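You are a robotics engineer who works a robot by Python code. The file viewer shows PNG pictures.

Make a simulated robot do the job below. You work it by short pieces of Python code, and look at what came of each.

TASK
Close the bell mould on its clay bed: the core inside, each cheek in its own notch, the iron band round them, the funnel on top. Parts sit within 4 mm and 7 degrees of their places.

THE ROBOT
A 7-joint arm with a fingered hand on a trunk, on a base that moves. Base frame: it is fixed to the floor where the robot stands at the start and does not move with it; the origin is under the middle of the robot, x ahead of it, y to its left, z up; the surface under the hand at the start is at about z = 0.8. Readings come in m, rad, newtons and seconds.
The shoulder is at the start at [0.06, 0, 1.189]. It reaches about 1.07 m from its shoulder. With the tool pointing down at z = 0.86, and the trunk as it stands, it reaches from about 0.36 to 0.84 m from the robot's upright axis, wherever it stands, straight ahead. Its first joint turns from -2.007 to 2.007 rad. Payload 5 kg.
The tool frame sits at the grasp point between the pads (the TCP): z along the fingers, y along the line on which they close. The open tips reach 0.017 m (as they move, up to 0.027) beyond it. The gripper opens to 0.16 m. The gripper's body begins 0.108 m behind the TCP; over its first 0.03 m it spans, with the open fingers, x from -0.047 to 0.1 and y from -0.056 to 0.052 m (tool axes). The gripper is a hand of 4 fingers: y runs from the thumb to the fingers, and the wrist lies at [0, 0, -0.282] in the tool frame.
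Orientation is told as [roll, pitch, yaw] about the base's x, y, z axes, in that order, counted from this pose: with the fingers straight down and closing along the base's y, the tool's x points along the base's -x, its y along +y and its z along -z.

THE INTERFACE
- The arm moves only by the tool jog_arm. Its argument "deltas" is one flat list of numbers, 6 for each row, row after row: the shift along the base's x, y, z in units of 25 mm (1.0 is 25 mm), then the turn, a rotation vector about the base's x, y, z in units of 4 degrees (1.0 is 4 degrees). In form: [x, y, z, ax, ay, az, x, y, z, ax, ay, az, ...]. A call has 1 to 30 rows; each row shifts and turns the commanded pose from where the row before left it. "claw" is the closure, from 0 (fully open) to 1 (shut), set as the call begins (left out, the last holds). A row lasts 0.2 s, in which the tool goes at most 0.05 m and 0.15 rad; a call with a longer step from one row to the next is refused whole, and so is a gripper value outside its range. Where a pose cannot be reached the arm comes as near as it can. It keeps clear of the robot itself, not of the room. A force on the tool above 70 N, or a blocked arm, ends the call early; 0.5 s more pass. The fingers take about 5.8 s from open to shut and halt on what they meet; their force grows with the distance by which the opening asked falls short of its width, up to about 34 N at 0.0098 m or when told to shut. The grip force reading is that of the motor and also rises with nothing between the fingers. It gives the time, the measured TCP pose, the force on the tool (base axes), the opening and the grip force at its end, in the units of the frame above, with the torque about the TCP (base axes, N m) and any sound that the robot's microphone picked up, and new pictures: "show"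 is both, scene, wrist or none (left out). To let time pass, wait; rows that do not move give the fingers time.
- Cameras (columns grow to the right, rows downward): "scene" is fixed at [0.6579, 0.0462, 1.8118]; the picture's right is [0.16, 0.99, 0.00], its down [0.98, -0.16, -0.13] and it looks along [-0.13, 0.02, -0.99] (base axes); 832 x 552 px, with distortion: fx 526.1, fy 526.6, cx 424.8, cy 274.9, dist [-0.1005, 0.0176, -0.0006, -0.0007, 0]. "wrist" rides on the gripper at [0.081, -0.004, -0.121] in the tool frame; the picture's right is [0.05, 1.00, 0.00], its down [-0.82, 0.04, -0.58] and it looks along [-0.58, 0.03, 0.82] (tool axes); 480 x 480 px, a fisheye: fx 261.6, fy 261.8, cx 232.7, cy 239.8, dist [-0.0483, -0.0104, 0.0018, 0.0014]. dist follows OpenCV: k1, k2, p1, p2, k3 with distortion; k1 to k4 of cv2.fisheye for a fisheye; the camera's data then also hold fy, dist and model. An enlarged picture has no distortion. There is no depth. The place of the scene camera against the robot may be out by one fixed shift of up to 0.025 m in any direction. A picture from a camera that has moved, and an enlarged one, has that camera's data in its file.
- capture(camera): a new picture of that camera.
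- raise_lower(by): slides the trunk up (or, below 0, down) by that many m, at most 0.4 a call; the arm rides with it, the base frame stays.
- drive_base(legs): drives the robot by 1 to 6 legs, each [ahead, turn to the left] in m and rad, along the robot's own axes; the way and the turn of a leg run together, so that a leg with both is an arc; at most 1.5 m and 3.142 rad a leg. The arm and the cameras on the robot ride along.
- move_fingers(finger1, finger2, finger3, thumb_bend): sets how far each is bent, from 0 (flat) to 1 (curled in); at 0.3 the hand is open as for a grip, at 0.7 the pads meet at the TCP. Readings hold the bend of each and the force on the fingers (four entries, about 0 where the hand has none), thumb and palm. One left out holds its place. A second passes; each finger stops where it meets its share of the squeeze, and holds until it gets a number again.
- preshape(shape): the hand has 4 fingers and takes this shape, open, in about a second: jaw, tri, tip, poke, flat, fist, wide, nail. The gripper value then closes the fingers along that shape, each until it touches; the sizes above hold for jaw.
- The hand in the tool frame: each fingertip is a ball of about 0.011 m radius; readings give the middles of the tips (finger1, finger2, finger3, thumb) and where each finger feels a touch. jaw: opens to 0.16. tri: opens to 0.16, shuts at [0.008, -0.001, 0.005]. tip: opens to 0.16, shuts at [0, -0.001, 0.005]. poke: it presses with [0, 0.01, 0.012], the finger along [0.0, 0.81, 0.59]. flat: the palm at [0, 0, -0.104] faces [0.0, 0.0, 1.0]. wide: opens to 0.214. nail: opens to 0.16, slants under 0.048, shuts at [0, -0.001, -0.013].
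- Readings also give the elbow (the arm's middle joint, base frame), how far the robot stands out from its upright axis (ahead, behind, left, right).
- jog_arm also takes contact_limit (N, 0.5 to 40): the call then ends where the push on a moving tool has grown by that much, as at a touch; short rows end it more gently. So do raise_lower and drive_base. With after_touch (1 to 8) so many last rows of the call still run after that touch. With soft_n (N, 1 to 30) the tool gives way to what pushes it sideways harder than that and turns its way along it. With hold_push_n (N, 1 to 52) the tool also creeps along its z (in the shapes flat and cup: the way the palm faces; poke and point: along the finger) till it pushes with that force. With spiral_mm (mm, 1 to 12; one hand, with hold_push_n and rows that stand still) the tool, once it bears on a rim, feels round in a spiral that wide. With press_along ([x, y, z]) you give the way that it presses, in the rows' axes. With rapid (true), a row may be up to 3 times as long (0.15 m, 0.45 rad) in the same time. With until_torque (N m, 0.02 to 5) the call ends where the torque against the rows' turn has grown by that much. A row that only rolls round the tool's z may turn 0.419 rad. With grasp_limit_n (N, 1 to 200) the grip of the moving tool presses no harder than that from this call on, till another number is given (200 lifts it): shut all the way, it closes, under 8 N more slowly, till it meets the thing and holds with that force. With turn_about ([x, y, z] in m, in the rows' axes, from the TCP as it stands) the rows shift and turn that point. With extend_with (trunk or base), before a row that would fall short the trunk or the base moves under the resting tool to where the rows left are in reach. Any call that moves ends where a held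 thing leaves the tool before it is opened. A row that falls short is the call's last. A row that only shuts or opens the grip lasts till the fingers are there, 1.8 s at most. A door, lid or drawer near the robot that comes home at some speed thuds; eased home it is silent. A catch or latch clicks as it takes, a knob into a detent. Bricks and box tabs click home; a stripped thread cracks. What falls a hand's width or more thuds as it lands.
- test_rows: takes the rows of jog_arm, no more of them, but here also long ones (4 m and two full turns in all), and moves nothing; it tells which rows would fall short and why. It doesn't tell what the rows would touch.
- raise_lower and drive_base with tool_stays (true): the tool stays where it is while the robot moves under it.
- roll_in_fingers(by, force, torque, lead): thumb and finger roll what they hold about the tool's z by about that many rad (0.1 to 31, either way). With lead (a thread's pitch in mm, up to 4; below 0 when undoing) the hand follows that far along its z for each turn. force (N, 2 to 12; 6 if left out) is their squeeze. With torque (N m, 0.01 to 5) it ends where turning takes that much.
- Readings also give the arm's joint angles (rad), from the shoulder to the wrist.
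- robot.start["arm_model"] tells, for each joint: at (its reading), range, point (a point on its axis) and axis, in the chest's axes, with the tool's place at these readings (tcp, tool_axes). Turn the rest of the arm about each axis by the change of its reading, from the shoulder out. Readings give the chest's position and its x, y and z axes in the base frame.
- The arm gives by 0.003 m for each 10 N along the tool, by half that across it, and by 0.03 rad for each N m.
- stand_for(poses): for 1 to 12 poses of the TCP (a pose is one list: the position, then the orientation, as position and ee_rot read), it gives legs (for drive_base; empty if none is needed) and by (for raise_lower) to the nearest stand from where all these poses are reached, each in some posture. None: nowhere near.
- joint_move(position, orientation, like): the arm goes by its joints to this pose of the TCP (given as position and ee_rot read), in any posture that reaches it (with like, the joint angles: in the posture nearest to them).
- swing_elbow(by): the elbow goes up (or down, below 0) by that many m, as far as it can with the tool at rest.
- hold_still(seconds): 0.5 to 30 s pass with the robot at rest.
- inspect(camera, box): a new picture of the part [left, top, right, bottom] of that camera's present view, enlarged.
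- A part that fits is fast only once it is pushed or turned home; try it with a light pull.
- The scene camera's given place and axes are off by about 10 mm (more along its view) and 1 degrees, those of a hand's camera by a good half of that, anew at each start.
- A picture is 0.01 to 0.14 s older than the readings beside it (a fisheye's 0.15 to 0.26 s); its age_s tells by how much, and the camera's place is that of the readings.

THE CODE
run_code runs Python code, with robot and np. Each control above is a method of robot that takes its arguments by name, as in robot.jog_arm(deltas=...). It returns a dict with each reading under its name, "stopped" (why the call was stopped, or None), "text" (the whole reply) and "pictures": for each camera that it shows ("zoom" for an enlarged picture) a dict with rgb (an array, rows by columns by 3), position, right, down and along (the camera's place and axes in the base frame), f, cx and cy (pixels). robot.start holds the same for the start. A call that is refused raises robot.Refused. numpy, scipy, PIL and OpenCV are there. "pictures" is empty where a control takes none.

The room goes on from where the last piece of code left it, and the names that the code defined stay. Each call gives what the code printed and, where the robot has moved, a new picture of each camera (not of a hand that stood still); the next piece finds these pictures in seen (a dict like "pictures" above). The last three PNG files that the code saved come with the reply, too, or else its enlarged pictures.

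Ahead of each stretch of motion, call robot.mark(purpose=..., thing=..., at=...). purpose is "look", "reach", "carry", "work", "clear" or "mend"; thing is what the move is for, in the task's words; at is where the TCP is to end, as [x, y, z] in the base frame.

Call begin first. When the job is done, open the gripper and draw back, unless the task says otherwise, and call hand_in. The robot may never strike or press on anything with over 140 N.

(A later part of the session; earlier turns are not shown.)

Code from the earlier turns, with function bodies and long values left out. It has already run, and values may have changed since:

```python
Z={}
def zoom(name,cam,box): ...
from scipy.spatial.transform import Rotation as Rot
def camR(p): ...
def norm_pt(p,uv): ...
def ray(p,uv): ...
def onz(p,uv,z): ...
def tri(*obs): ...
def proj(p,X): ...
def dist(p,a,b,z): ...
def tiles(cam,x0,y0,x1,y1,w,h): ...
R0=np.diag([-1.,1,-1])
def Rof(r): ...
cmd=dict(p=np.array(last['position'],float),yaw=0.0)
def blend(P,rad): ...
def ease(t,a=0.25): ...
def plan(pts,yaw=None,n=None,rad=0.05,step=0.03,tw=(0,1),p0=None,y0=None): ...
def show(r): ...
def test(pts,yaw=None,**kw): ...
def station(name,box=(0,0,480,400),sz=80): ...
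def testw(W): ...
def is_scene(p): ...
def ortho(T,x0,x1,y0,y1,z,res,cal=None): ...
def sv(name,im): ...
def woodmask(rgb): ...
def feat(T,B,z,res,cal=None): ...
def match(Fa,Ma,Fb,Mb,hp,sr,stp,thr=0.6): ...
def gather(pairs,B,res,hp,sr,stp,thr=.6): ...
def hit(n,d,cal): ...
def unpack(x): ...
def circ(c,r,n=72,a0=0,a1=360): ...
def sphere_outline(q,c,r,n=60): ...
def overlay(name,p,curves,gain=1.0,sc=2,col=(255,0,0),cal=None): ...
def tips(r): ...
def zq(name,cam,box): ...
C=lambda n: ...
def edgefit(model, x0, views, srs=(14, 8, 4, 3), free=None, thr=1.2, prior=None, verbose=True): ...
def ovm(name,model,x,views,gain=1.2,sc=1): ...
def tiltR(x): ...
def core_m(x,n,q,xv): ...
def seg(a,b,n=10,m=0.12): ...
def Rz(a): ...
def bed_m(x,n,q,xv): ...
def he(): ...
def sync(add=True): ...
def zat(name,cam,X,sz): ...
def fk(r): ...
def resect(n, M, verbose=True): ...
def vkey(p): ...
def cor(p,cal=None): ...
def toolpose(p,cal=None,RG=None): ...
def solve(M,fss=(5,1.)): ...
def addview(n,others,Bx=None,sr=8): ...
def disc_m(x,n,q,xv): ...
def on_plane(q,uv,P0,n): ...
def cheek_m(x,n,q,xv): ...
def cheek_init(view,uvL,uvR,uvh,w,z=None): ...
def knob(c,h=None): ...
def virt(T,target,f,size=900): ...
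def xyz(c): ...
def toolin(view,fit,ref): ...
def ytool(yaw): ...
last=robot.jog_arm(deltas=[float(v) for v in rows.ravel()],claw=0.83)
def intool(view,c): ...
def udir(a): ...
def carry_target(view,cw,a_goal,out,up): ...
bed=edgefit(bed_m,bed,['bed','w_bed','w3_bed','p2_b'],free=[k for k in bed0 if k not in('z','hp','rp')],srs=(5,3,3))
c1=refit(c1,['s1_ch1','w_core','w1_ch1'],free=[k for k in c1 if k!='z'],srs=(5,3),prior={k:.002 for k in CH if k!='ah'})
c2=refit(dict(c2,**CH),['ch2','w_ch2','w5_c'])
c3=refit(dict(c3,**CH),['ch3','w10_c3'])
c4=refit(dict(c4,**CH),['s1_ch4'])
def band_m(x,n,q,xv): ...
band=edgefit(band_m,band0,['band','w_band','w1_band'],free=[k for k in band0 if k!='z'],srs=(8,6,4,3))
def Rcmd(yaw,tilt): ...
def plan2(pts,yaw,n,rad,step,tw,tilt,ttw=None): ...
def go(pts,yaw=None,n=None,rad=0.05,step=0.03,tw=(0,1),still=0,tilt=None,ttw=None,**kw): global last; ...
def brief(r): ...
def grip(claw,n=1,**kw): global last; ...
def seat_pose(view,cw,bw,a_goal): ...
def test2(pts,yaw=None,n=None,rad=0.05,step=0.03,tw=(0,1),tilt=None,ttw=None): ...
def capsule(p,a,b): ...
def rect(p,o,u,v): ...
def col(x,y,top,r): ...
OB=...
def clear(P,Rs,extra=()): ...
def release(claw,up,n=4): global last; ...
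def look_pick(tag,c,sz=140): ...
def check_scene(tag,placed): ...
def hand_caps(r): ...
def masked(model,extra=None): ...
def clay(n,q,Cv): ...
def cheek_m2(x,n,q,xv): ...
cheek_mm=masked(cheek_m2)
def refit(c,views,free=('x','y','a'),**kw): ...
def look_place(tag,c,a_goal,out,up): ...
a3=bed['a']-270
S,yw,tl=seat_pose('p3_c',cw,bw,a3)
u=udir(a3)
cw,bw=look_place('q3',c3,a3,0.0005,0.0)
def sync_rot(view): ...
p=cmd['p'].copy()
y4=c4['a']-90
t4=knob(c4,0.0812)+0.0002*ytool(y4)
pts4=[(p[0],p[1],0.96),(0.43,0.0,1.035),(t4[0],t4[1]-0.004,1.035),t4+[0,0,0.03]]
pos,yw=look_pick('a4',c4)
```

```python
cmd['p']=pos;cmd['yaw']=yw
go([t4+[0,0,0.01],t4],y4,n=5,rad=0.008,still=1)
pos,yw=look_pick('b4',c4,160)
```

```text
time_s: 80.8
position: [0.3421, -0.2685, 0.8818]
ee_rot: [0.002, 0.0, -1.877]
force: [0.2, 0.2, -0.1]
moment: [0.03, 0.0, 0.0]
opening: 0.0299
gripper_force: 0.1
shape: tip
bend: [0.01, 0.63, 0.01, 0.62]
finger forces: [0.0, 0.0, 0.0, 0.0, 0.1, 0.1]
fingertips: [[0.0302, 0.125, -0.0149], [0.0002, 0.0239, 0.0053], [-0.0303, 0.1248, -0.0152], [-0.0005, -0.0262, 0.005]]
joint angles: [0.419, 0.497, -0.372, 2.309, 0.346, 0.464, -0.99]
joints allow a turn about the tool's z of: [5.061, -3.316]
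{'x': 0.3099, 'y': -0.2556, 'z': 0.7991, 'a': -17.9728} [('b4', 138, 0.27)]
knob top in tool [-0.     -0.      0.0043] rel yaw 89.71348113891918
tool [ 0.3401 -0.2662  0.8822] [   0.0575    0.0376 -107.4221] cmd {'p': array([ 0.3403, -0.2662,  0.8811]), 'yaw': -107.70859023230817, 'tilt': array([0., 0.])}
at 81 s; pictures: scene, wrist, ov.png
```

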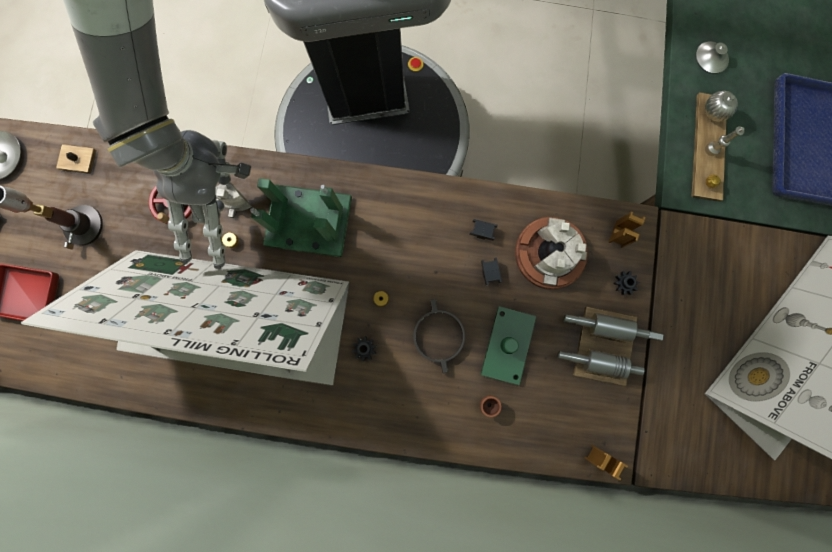

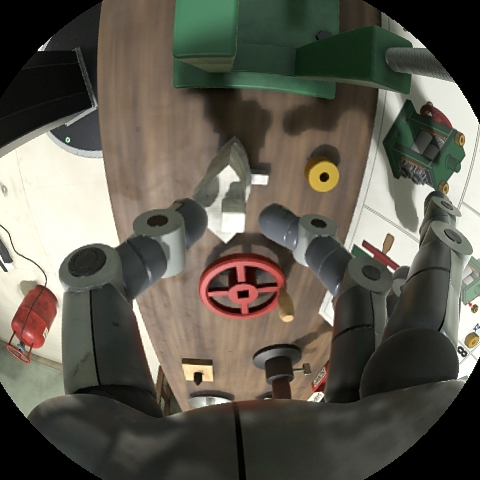

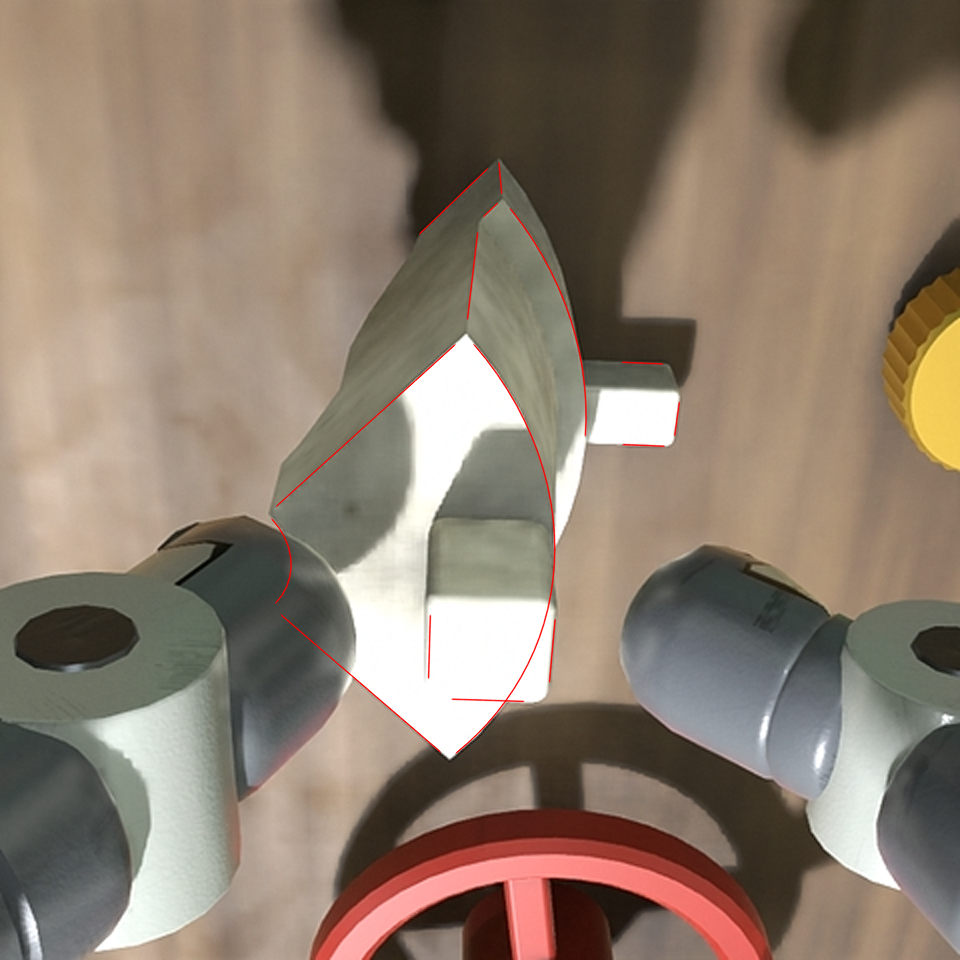

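```python
cmd['p']=pos;cmd['yaw']=yw
go([pos+[0,0,-0.0012]],n=1,still=7,claw=1.0,grasp_limit_n=14)
zat('g4','wrist',knob(c4,0.045),160);cw=refit(dict(c4,ax=0,ay=0),['g4'],('x','y','z','a','ax','ay'));intool('g4',cw)
ovm('ov',cheek_mm,cw,['g4'],1.0,2)
a4=bed['a']-90
t,yw=carry_target('g4',cw,a4,0.012,0.017);print(t,yw,cmd)
p=cmd['p'].copy();u=udir(a4)
ptsb=[(p[0],p[1]-0.004,1.085),(0.45,0.05,1.085),t+0.025*u+[0,0,0.03],t]
rows,P,Y,_,Rs=plan2(ptsb,yw,28,[0.06,0.12,0.03],0.03,(0.25,0.8),None)
print(np.linalg.norm(rows[:,:3],axis=1).max()*.025,np.abs(rows[:,5]).max()*4,robot.test_rows(deltas=[float(x) for x in rows.ravel()])['text'])
clear(P,Rs,extra=[((sx,sy,.081),.003) for sx,sy in [(.033,0),(-.033,0),(0,.029),(.02,-.012),(-.02,-.012),(.02,.01),(-.02,.01)]])
```

```text
time_s: 82.8
position: [0.3409, -0.2667, 0.8808]
ee_rot: [0.003, 0.0, -1.877]
force: [0.4, 0.7, -1.4]
mean force: [-0.15, 0.08, 0.31]
moment: [0.0, 0.02, -0.03]
opening: 0.0118
gripper_force: 13.9
shape: tip
bend: [0.18, 0.68, 0.18, 0.67]
finger forces: [0.1, 11.9, 0.1, 0.0, 11.9, 0.0]
fingertips: [[0.0298, 0.1064, -0.001], [-0.0001, 0.0145, 0.0069], [-0.03, 0.1066, -0.0013], [0.0008, -0.0175, 0.0027]]
touch: [-, [-0.0002, 0.0069, 0.0062], -, [0.0003, -0.0069, 0.003]]
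joint angles: [0.422, 0.499, -0.368, 2.309, 0.349, 0.461, -0.99]
joints allow a turn about the tool's z of: [5.061, -3.316]
{'x': 0.31, 'y': -0.2552, 'z': 0.8007, 'a': -17.8987, 'ax': 0.4758, 'ay': 1.0445} [('g4', 103, 0.21)]
knob top in tool [0.0007 0.0001 0.0016] rel yaw 89.74838535009127
[0.5187 0.2752 0.9125] -196.8773910315433 {'p': array([ 0.3401, -0.2662,  0.881 ]), 'yaw': -107.42207137122733, 'tilt': array([0., 0.])}
0.03834719757563426 7.260983738662025 every row is in reach
fingertips at the last pose, as now bent (base frame): [[0.517, 0.165, 0.913], [0.516, 0.261, 0.906], [0.46, 0.183, 0.913], [0.525, 0.291, 0.909]]
[('sign', (0.023, 0, (-0.03, 0.125, -0.015))), ('stud2', (0.031, 14, (-0.033, 0, 0.081))), ('stud3', (0.032, 11, (0, 0.029, 0.081))), ('post3', (0.04, 0, (0.03, 0.06, -0.085))), ('post4', (0.045, 0, (0.033, 0, 0.081)))]
at 83 s; pictures: scene, wrist, ov.png
```

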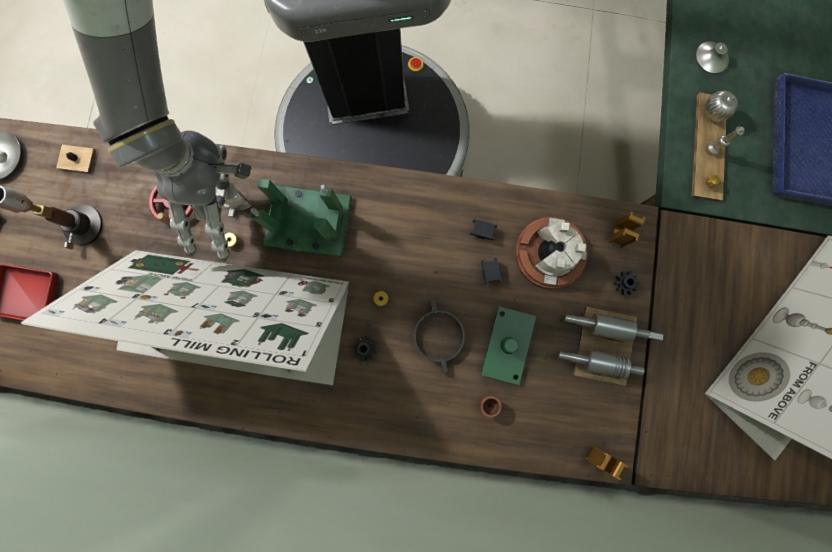

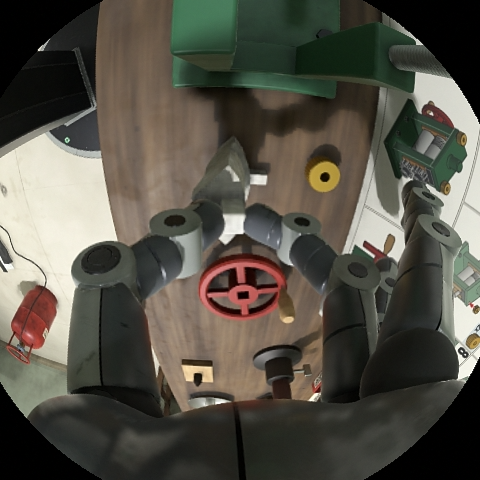

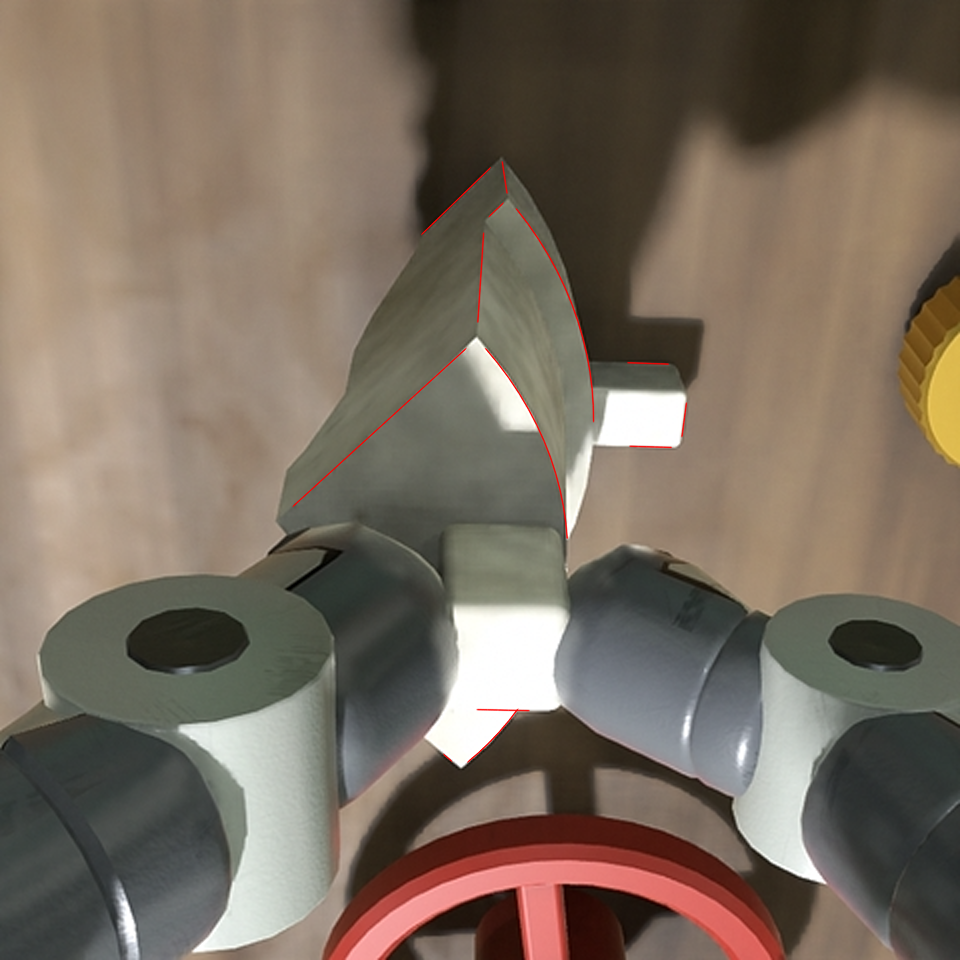

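```python
robot.mark(purpose='carry',thing='cheek',at=[float(v) for v in carry_target('g4',cw,a4,0.0005,0)[0]])
cg4=dict(cw)
go(ptsb,yw,n=28,rad=[0.06,0.12,0.03],tw=(0.25,0.8),still=1)
cw,bw=look_place('p4',c4,a4,0.010,0.017)
zq('s10','scene',[505,200,610,300]);sv('a',Z['s10']['rgb'])
```

```text
time_s: 88.9
position: [0.5191, 0.2744, 0.9126]
ee_rot: [0.002, 0.002, 2.838]
force: [-0.3, -0.1, -1.4]
moment: [0.0, 0.02, -0.01]
opening: 0.0117
gripper_force: 14.2
shape: tip
bend: [0.25, 0.68, 0.27, 0.67]
finger forces: [0.0, 11.9, 0.1, 0.0, 12.0, 0.0]
fingertips: [[0.0299, 0.0973, 0.0045], [-0.0001, 0.0145, 0.0069], [-0.0304, 0.0946, 0.0039], [0.0008, -0.0175, 0.0027]]
touch: [-, [-0.0005, 0.0063, 0.0048], -, [0.0, -0.0074, 0.0043]]
joint angles: [-0.576, 0.632, -0.045, 1.84, -0.162, 0.78, 2.176]
joints allow a turn about the tool's z of: [2.269, -5.76]
{'x': 0.5308, 'y': 0.3101, 'z': 0.8324, 'a': -107.4297, 'ax': 2.2794, 'ay': -0.4533} [('p4_c', 108, 0.18)]
{'x': 0.5335, 'y': 0.3181, 'z': 0.7994, 'a': -17.3682} [('p4_b', 76, 0.16)]
cheek rel seat (radial,tang,up) mm [ 8.3678 -0.2772 17.0068] yaw -0.06144314366011727 tilt 2.279355817688173 -0.45331211086888246
knob top in tool [0.0007 0.0003 0.0023] rel yaw 89.92076256930221
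at 89 s; pictures: scene, wrist, ov.png, a.png
```

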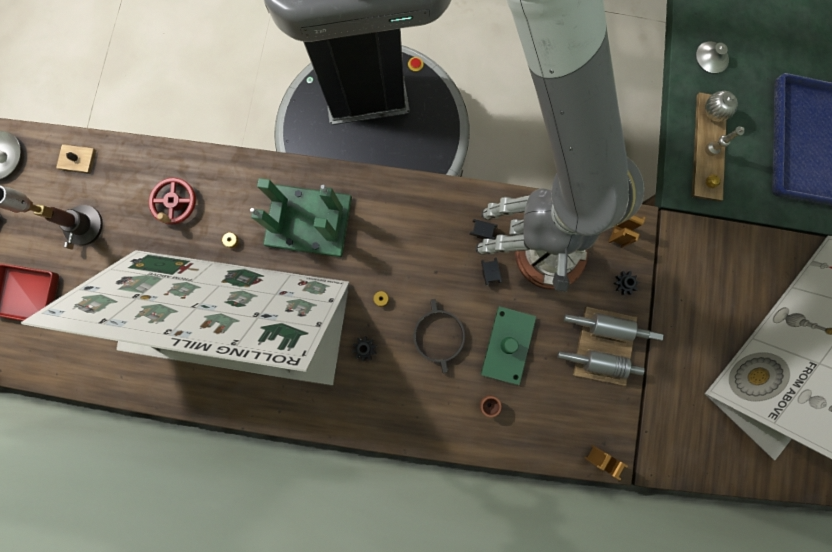

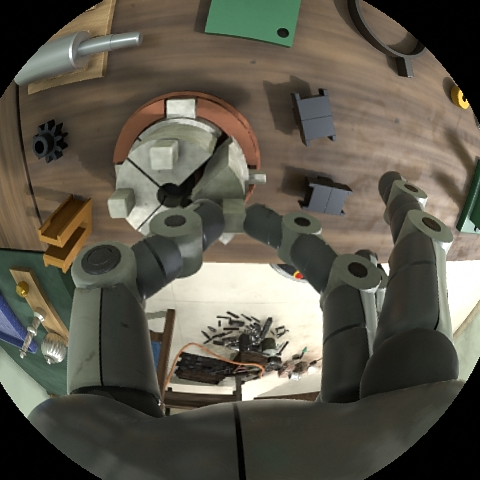

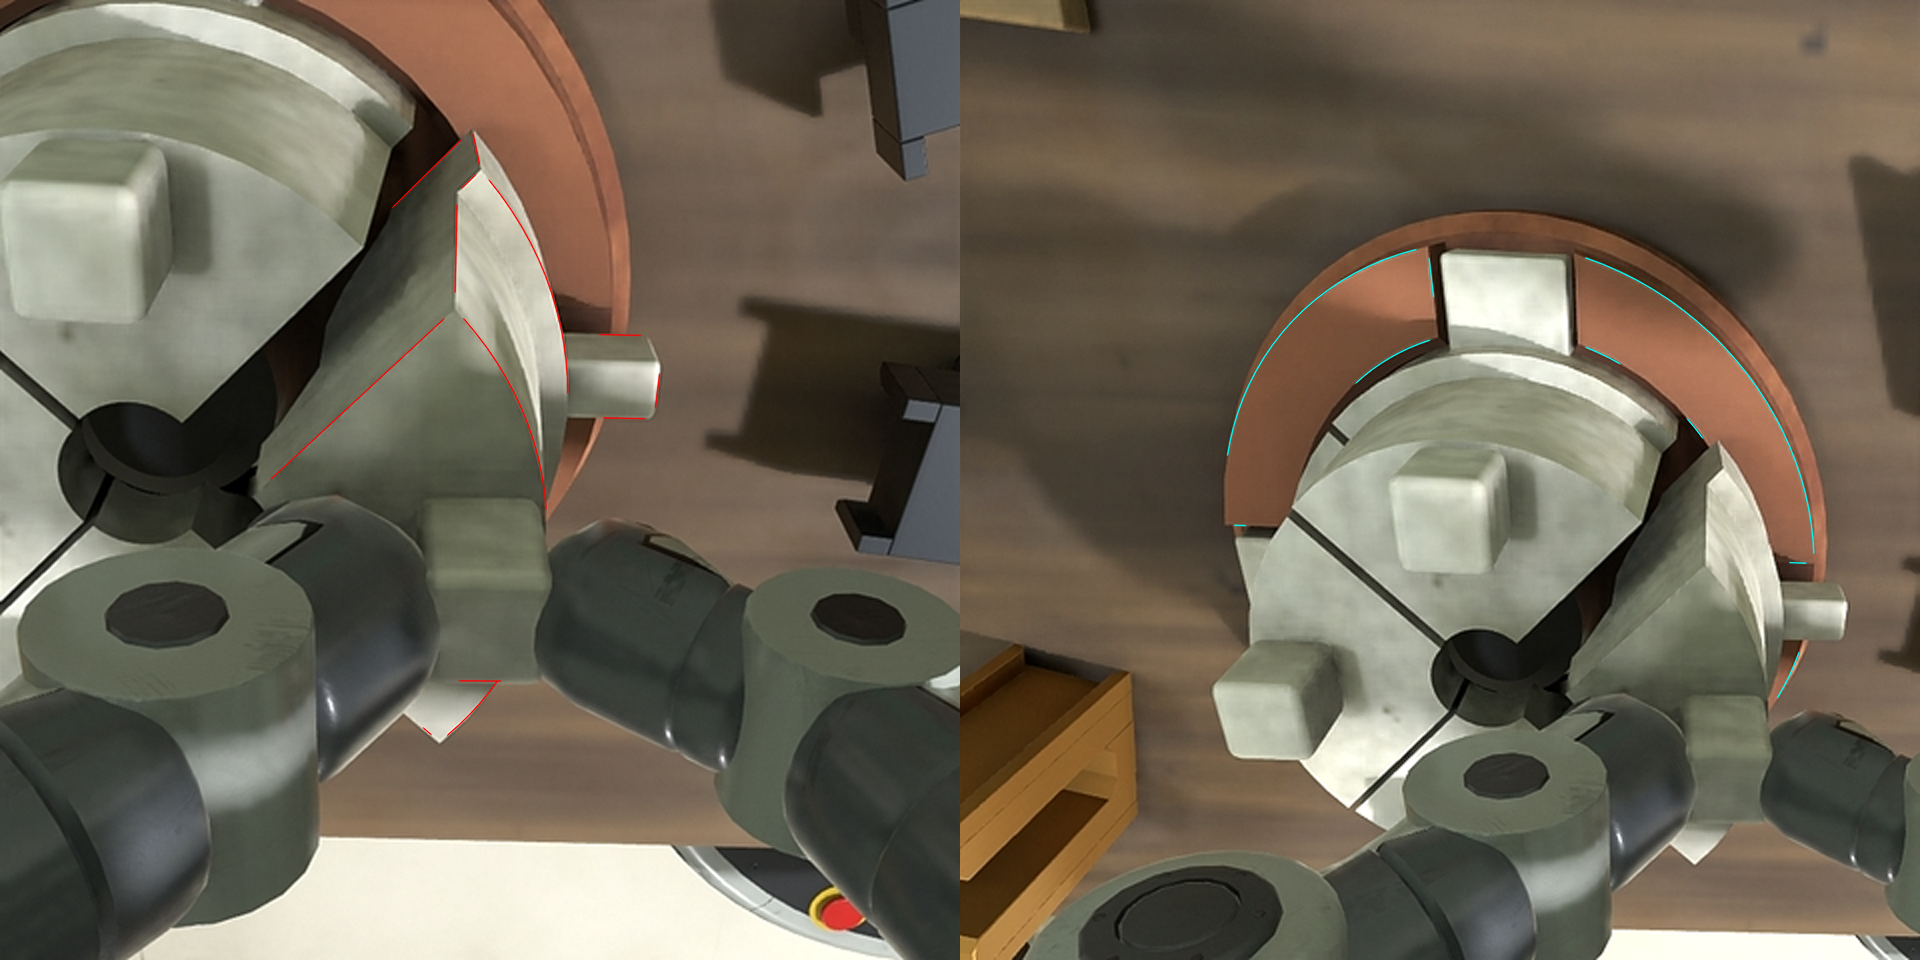

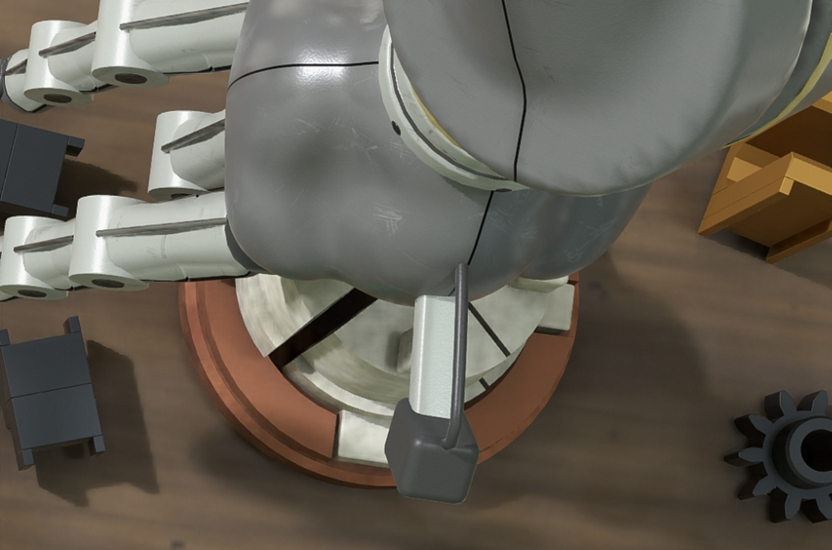

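```python
S,yw,tl=seat_pose('p4_c',cw,bw,a4);u=udir(a4);print(cmd,S,yw,tl)
go([S+0.005*u+[0,0,0.0135],S+0.0011*u+[0,0,0.0105],S+0.0005*u+[0,0,-0.0007]],yw,n=9,rad=0.003,tw=(0,0.4),tilt=tl,contact_limit=8,still=2)
cw,bw=look_place('q4',c4,a4,0.0005,0.0)
```

```text
{'p': array([0.5188, 0.2759, 0.9118]), 'yaw': -196.8773910315433, 'tilt': array([0., 0.])} [0.5222 0.2869 0.8961] -196.8159478878832 [-2.2794  0.4533]
time_s: 91.3
position: [0.5221, 0.2868, 0.8956]
ee_rot: [0.041, 0.005, 2.839]
force: [-0.1, 0.5, 1.2]
mean force: [0.12, -0.22, 0.29]
moment: [0.01, -0.01, 0.0]
opening: 0.0115
gripper_force: 13.3
shape: tip
bend: [0.25, 0.68, 0.27, 0.67]
finger forces: [0.0, 12.3, 0.0, 0.0, 12.1, 0.1]
fingertips: [[0.0299, 0.0973, 0.0045], [-0.0001, 0.0145, 0.0069], [-0.0304, 0.0946, 0.0039], [0.0008, -0.0175, 0.0027]]
touch: [-, [-0.001, 0.0073, 0.005], -, [0.0003, -0.0073, 0.004]]
joint angles: [-0.625, 0.693, -0.07, 1.78, -0.192, 0.812, 2.215]
joints allow a turn about the tool's z of: [2.094, -5.76]
{'x': 0.5365, 'y': 0.3188, 'z': 0.8209, 'a': -109.6075, 'ax': 1.5909, 'ay': 0.8477} [('q4_c', 79, 0.66)]
{'x': 0.5345, 'y': 0.3181, 'z': 0.8016, 'a': -17.4521} [('q4_b', 105, 0.12)]
cheek rel seat (radial,tang,up) mm [-1.3352  1.6799  3.2967] yaw -2.1553860899487844 tilt 1.5909417908048615 0.8476527544811389
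knob top in tool [ 0.003   0.0014 -0.0006] rel yaw 87.80754260560468
at 91 s; pictures: scene, wrist, ov.png
```

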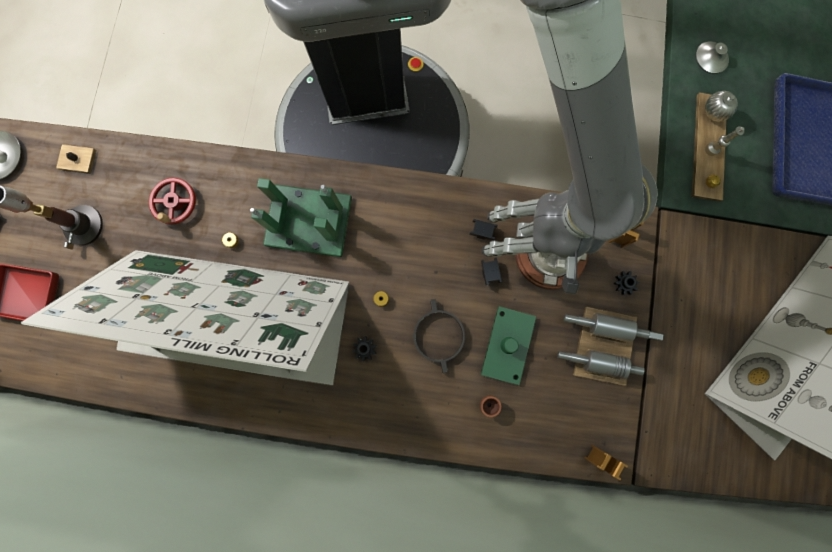

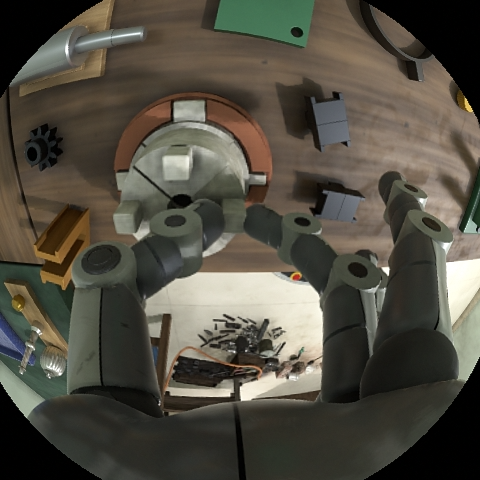

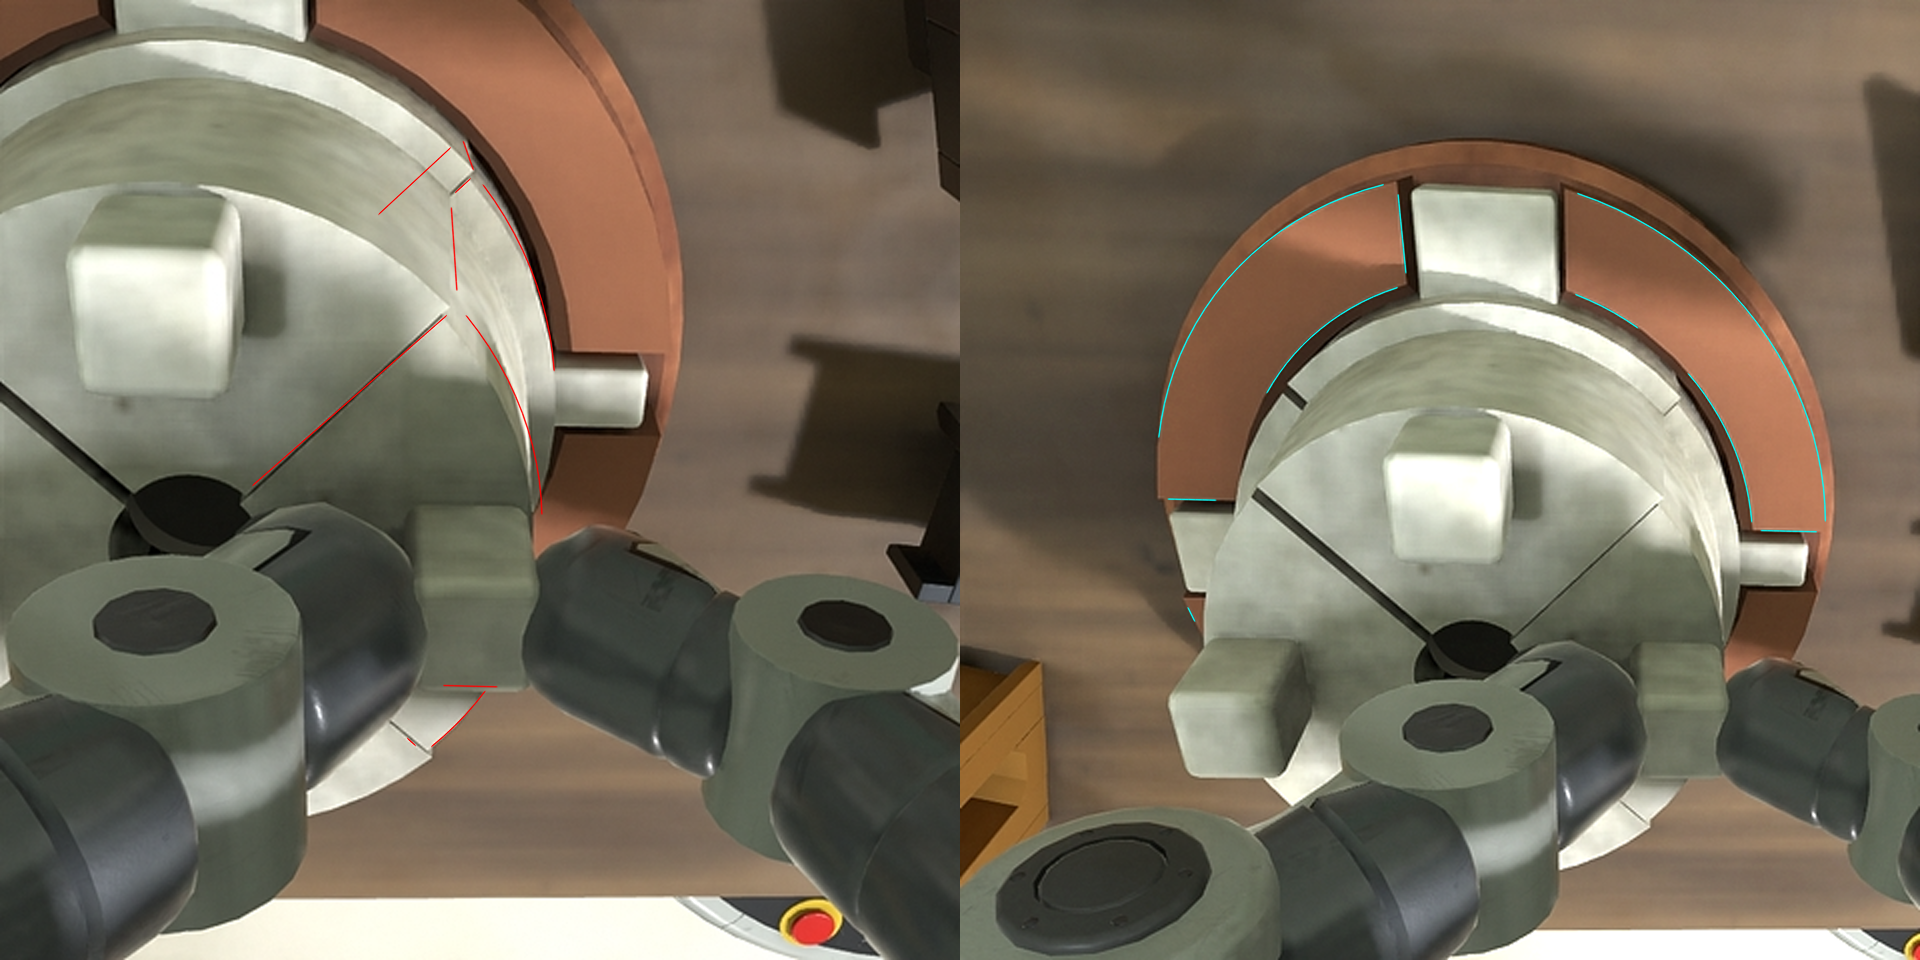

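```python
cmd['p']=toolpose(Z['q4_c'])[0]+xyz(bed)-xyz(bw);sync_rot('q4_c');p=cmd['p'].copy()
gear=onz(C('s1'),(364,349),0.82);nut=onz(C('s1'),(381,298),0.82);gk=onz(C('s1'),(511,345),0.84);print(gear,nut,gk)
OB.update(gear=col(gear[0],gear[1],.84,.025),nut=col(nut[0],nut[1],.825,.015),plateknob=col(gk[0],gk[1],.85,.016))
yb=-140.;tb=xyz(band)+[0,0,0.0198]+0.0005*ytool(yb)
ptsb=[(p[0],p[1],0.945),(tb[0],tb[1],0.925),tb+[0,0,0.035]]
test2(ptsb,yb,n=15,rad=[0.025,0.04],tw=(0.15,0.9),tilt=(0,0));clear([tb],[Rcmd(yb,(0,0))])
robot.mark(purpose='clear',thing='cheek',at=[float(p[0]),float(p[1]),0.93])
release(0.83,0.002)
robot.mark(purpose='reach',thing='iron band',at=[float(v) for v in tb])
go(ptsb,yb,n=15,rad=[0.025,0.04],tw=(0.2,0.9),tilt=(0,0),still=1,claw=0.31)
check_scene('s11',[(c2,0),(c3,1),(c1,2),(c4,3)])
band_mm=masked(band_m)
def look_band(tag,b0,free=('x','y','z','a'),sz=230):
    zat(tag,'wrist',xyz(b0)+[0,0,.01],sz)
    f=edgefit(band_mm,b0,[tag],free=list(free),srs=(7,5,3,2));ovm('ov',band_mm,f,[tag],1.5,2);return f
bf=look_band('ab',band)
pos,e=toolin('ab',bf,band)
```

```text
{'p': array([0.5223, 0.2875, 0.8957]), 'yaw': -197.33469312661242, 'tilt': array([-2.3597,  0.421 ])}
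[ 0.6539 -0.0576  0.82  ] [ 0.567  -0.0131  0.82  ] [0.689  0.2045 0.84  ]
15 rows, max step 0.030296528701105965 6.376080634271601
every row is in reach
fingertips at the last pose, as now bent (base frame): [[0.739, 0.023, 0.85], [0.662, 0.067, 0.848], [0.691, -0.014, 0.85], [0.642, 0.091, 0.851]]
[('gear', (0.021, 15, (-0.03, 0.095, 0.006))), ('sign', (0.076, 10, (-0.03, 0.125, -0.015))), ('plateknob', (0.08, 15, (0, -0.04, -0.021))), ('orangeA', (0.087, 0, (0, -0.061, -0.056))), ('nut', (0.097, 15, (-0.03, 0.095, 0.006)))]
[('gear', (0.02, 0, (-0.03, 0.095, 0.006))), ('plateknob', (0.075, 0, (0, -0.061, -0.056))), ('nut', (0.095, 0, (-0.03, 0.095, 0.006))), ('wall', (0.104, 0, (0.03, 0.125, -0.015))), ('sign', (0.107, 0, (-0.03, 0.06, -0.085)))]
time_s: 92.6
position: [0.5246, 0.2858, 0.8969]
ee_rot: [0.041, 0.005, 2.839]
force: [-0.7, -0.6, 0.2]
mean force: [0.05, -0.05, 0.36]
moment: [-0.02, 0.03, 0.0]
opening: 0.0273
gripper_force: 0.0
shape: tip
bend: [0.06, 0.63, 0.07, 0.63]
finger forces: [0.0, 0.0, 0.0, 0.1, 0.1, 0.0]
fingertips: [[0.0301, 0.1198, -0.0107], [-0.0001, 0.024, 0.0065], [-0.03, 0.1189, -0.0106], [0.0001, -0.0249, 0.0038]]
joint angles: [-0.623, 0.689, -0.07, 1.782, -0.192, 0.813, 2.213]
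joints allow a turn about the tool's z of: [2.094, -5.76]
time_s: 96.2
position: [0.6527, 0.0782, 0.8538]
ee_rot: [0.002, 0.001, -2.442]
force: [-0.8, -1.0, -0.4]
moment: [0.01, 0.01, -0.01]
opening: 0.111
gripper_force: 0.0
shape: tip
bend: [0.02, 0.42, 0.01, 0.42]
finger forces: [0.0, 0.0, 0.0, 0.0, 0.1, 0.0]
fingertips: [[0.0304, 0.1244, -0.0163], [-0.0003, 0.0664, 0.0062], [-0.03, 0.1252, -0.0145], [0.0003, -0.0678, 0.0041]]
joint angles: [-0.033, 0.855, 0.136, 1.599, -0.374, 0.812, 0.906]
joints allow a turn about the tool's z of: [3.316, -4.363]
{'x': 0.5323, 'y': 0.3168, 'a': -17.3982} [('s11', 240, 0.17)]
notch 0 radial,tang mm [ 1.0089 -0.2022] yaw -0.006163101599092613
notch 1 radial,tang mm [ 0.949  -0.0342] yaw 0.2319681236889295
notch 2 radial,tang mm [0.9581 0.1246] yaw -0.3162308829503786
notch 3 radial,tang mm [-0.0333 -0.3807] yaw 0.3969206458186818
{'x': 0.6513, 'y': 0.0821, 'z': 0.8006, 'a': -0.3913} [('ab', 253, 0.14)]
tool [0.6527 0.0788 0.8541] [   0.0657    0.0588 -139.1808] cmd {'p': array([0.6526, 0.0806, 0.8547]), 'yaw': -140.0, 'tilt': array([0., 0.])}
at 96 s; pictures: scene, wrist, sc.png, ov.png
```

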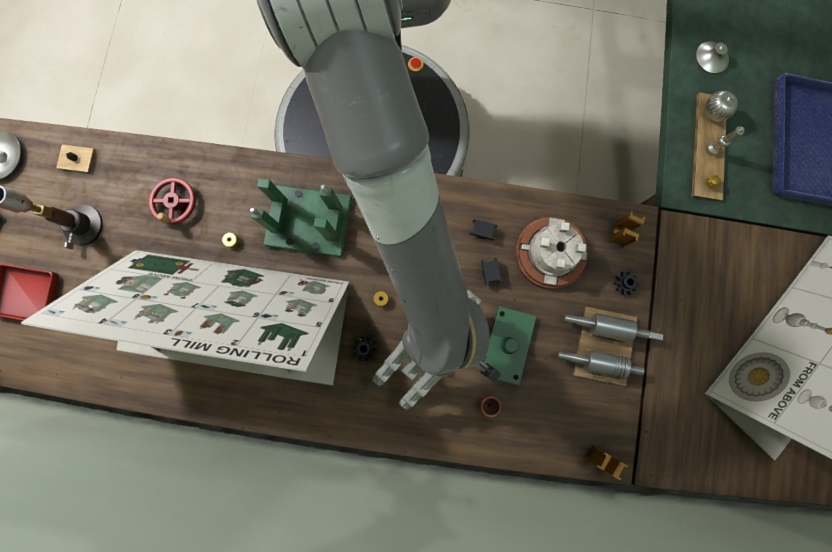

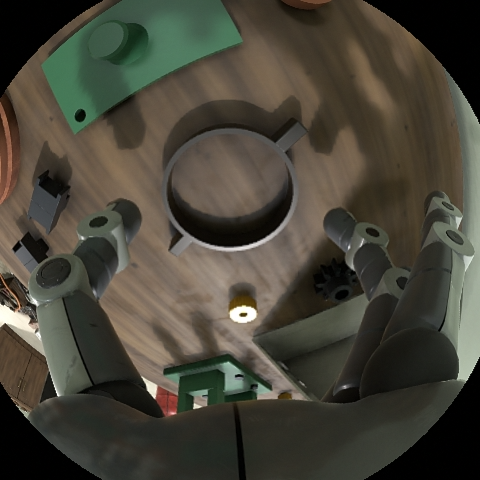

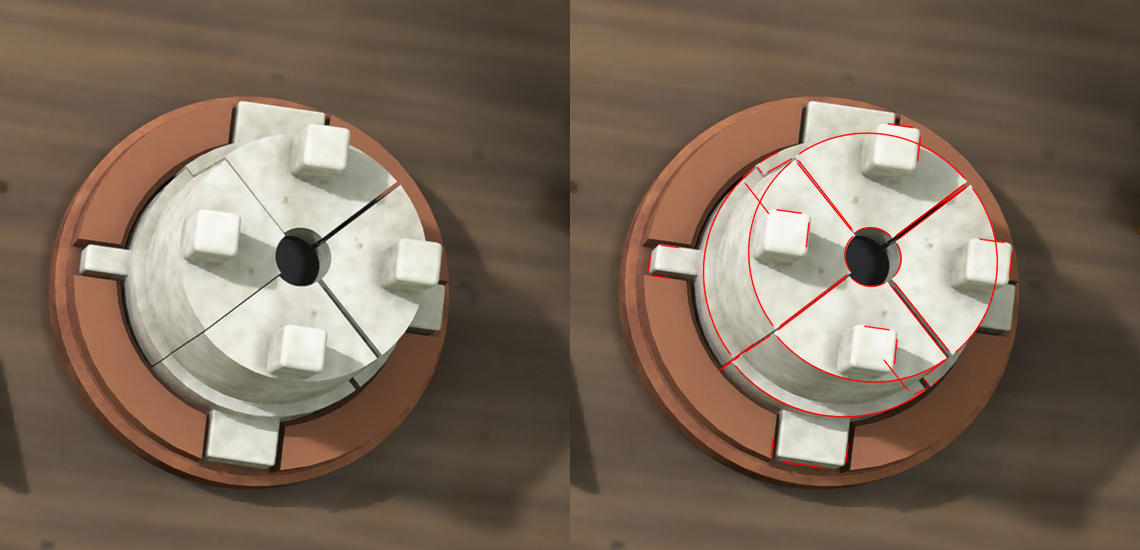

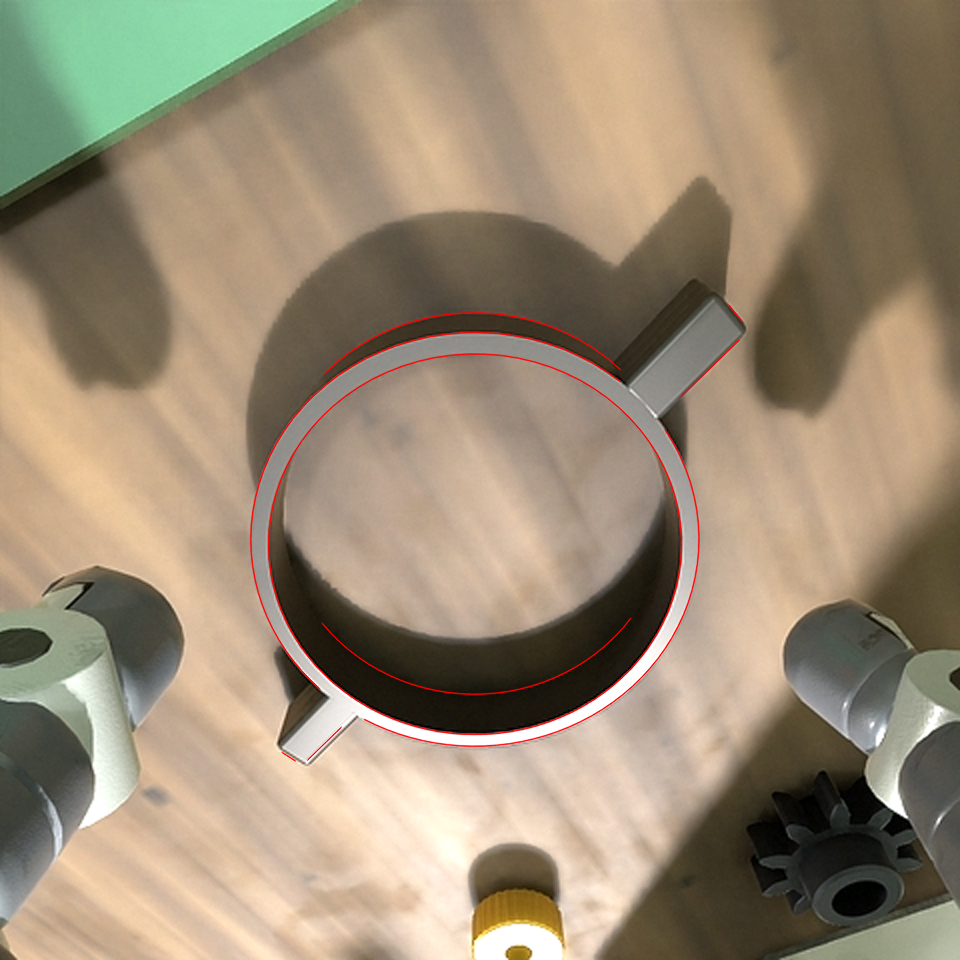

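```python
cmd['p']=pos;band['a']=0.0
go([tb+[0,0,0.015],tb],n=6,rad=0.01,still=1)
bf=look_band('bb',band,sz=270)
pos,e=toolin('bb',bf,band)
def band_in(tag,f):
    ps,Rt=toolpose(Z[tag]);print('band bottom centre in tool',Rt.T@(xyz(f)-ps))
band_in('bb',bf)
```

```text
time_s: 97.8
position: [0.6533, 0.0793, 0.8184]
ee_rot: [0.002, 0.001, -2.442]
force: [0.0, -0.8, 0.0]
moment: [0.0, 0.03, 0.0]
opening: 0.111
gripper_force: 0.1
shape: tip
bend: [0.02, 0.42, 0.01, 0.42]
finger forces: [0.1, 0.0, 0.0, 0.1, 0.0, 0.1]
fingertips: [[0.0304, 0.1244, -0.0163], [-0.0003, 0.0664, 0.0062], [-0.03, 0.1252, -0.0145], [0.0003, -0.0678, 0.0041]]
joint angles: [-0.044, 0.922, 0.126, 1.581, -0.363, 0.754, 0.929]
joints allow a turn about the tool's z of: [3.316, -4.363]
{'x': 0.653, 'y': 0.0831, 'z': 0.7981, 'a': -0.2669} [('bb', 254, 0.13)]
tool [0.6522 0.081  0.8208] [  -0.0188    0.0346 -139.6621] cmd {'p': array([0.6526, 0.0806, 0.8197]), 'yaw': -140.0, 'tilt': array([0., 0.])}
band bottom centre in tool [0.     0.0001 0.0209]
at 98 s; pictures: scene, wrist, ov.png
```

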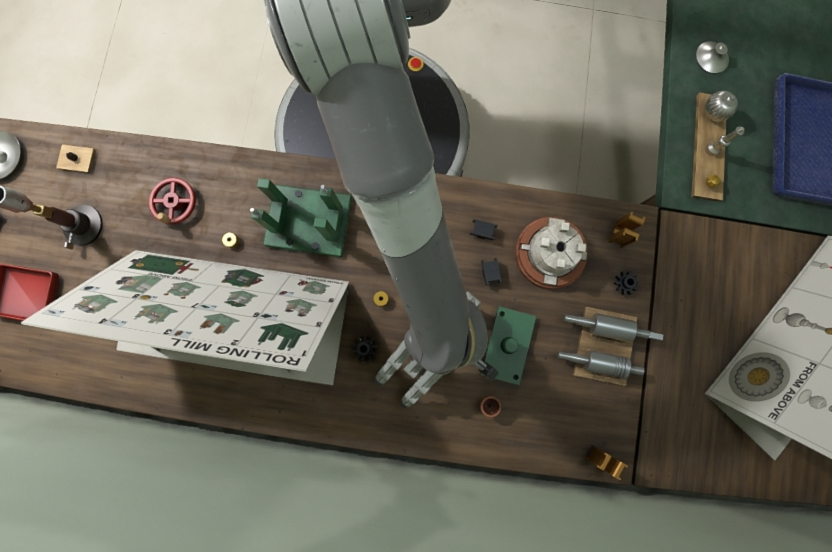

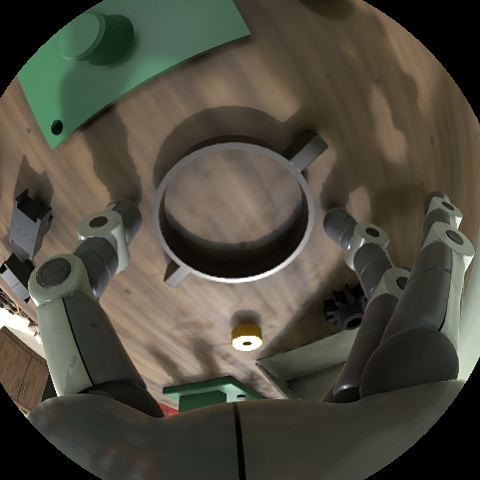

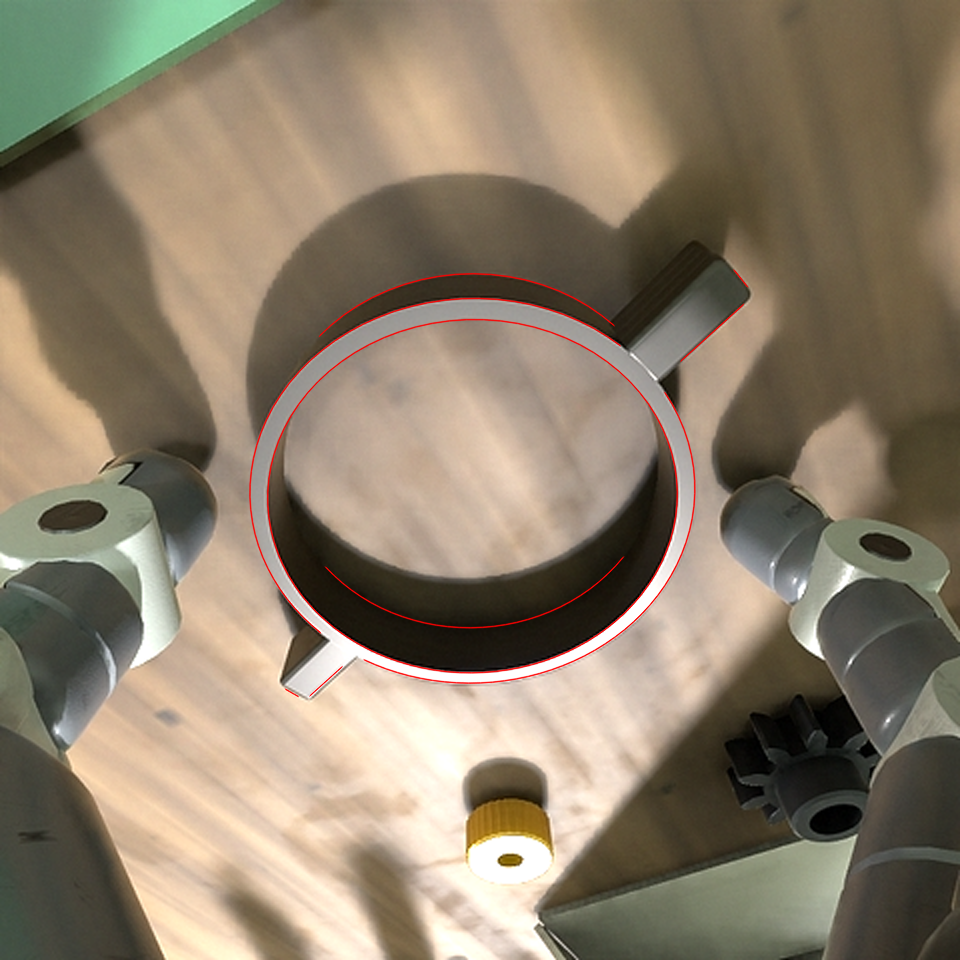

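```python
cmd['p']=pos
go([pos+[0,0,-0.0013]],n=1,still=7,claw=1.0,grasp_limit_n=18)
bf=look_band('gb',dict(band,ax=0,ay=0),free=('x','y','z','a','ax','ay'),sz=270);band_in('gb',bf)
```

```text
time_s: 99.8
position: [0.6525, 0.08, 0.818]
ee_rot: [0.002, 0.001, -2.443]
force: [0.0, -0.5, 0.7]
mean force: [0.24, -0.33, 0.09]
moment: [-0.05, -0.07, -0.05]
opening: 0.0864
gripper_force: 18.0
shape: tip
bend: [0.13, 0.49, 0.12, 0.48]
finger forces: [0.0, 19.3, 0.1, 0.1, 17.6, 0.1]
fingertips: [[0.0299, 0.1117, -0.0047], [0.0007, 0.0516, 0.0061], [-0.0296, 0.1137, -0.0064], [-0.0007, -0.0585, 0.0039]]
touch: [-, [0.0001, 0.0462, 0.007], -, [0.0003, -0.0481, 0.0039]]
joint angles: [-0.047, 0.922, 0.124, 1.583, -0.363, 0.75, 0.932]
joints allow a turn about the tool's z of: [3.316, -4.363]
{'x': 0.6508, 'y': 0.0819, 'z': 0.798, 'a': -2.7949, 'ax': 3.0996, 'ay': 0.5612} [('gb', 182, 0.41)]
band bottom centre in tool [-0.0024 -0.0007  0.0197]
at 100 s; pictures: scene, wrist, ov.png
```

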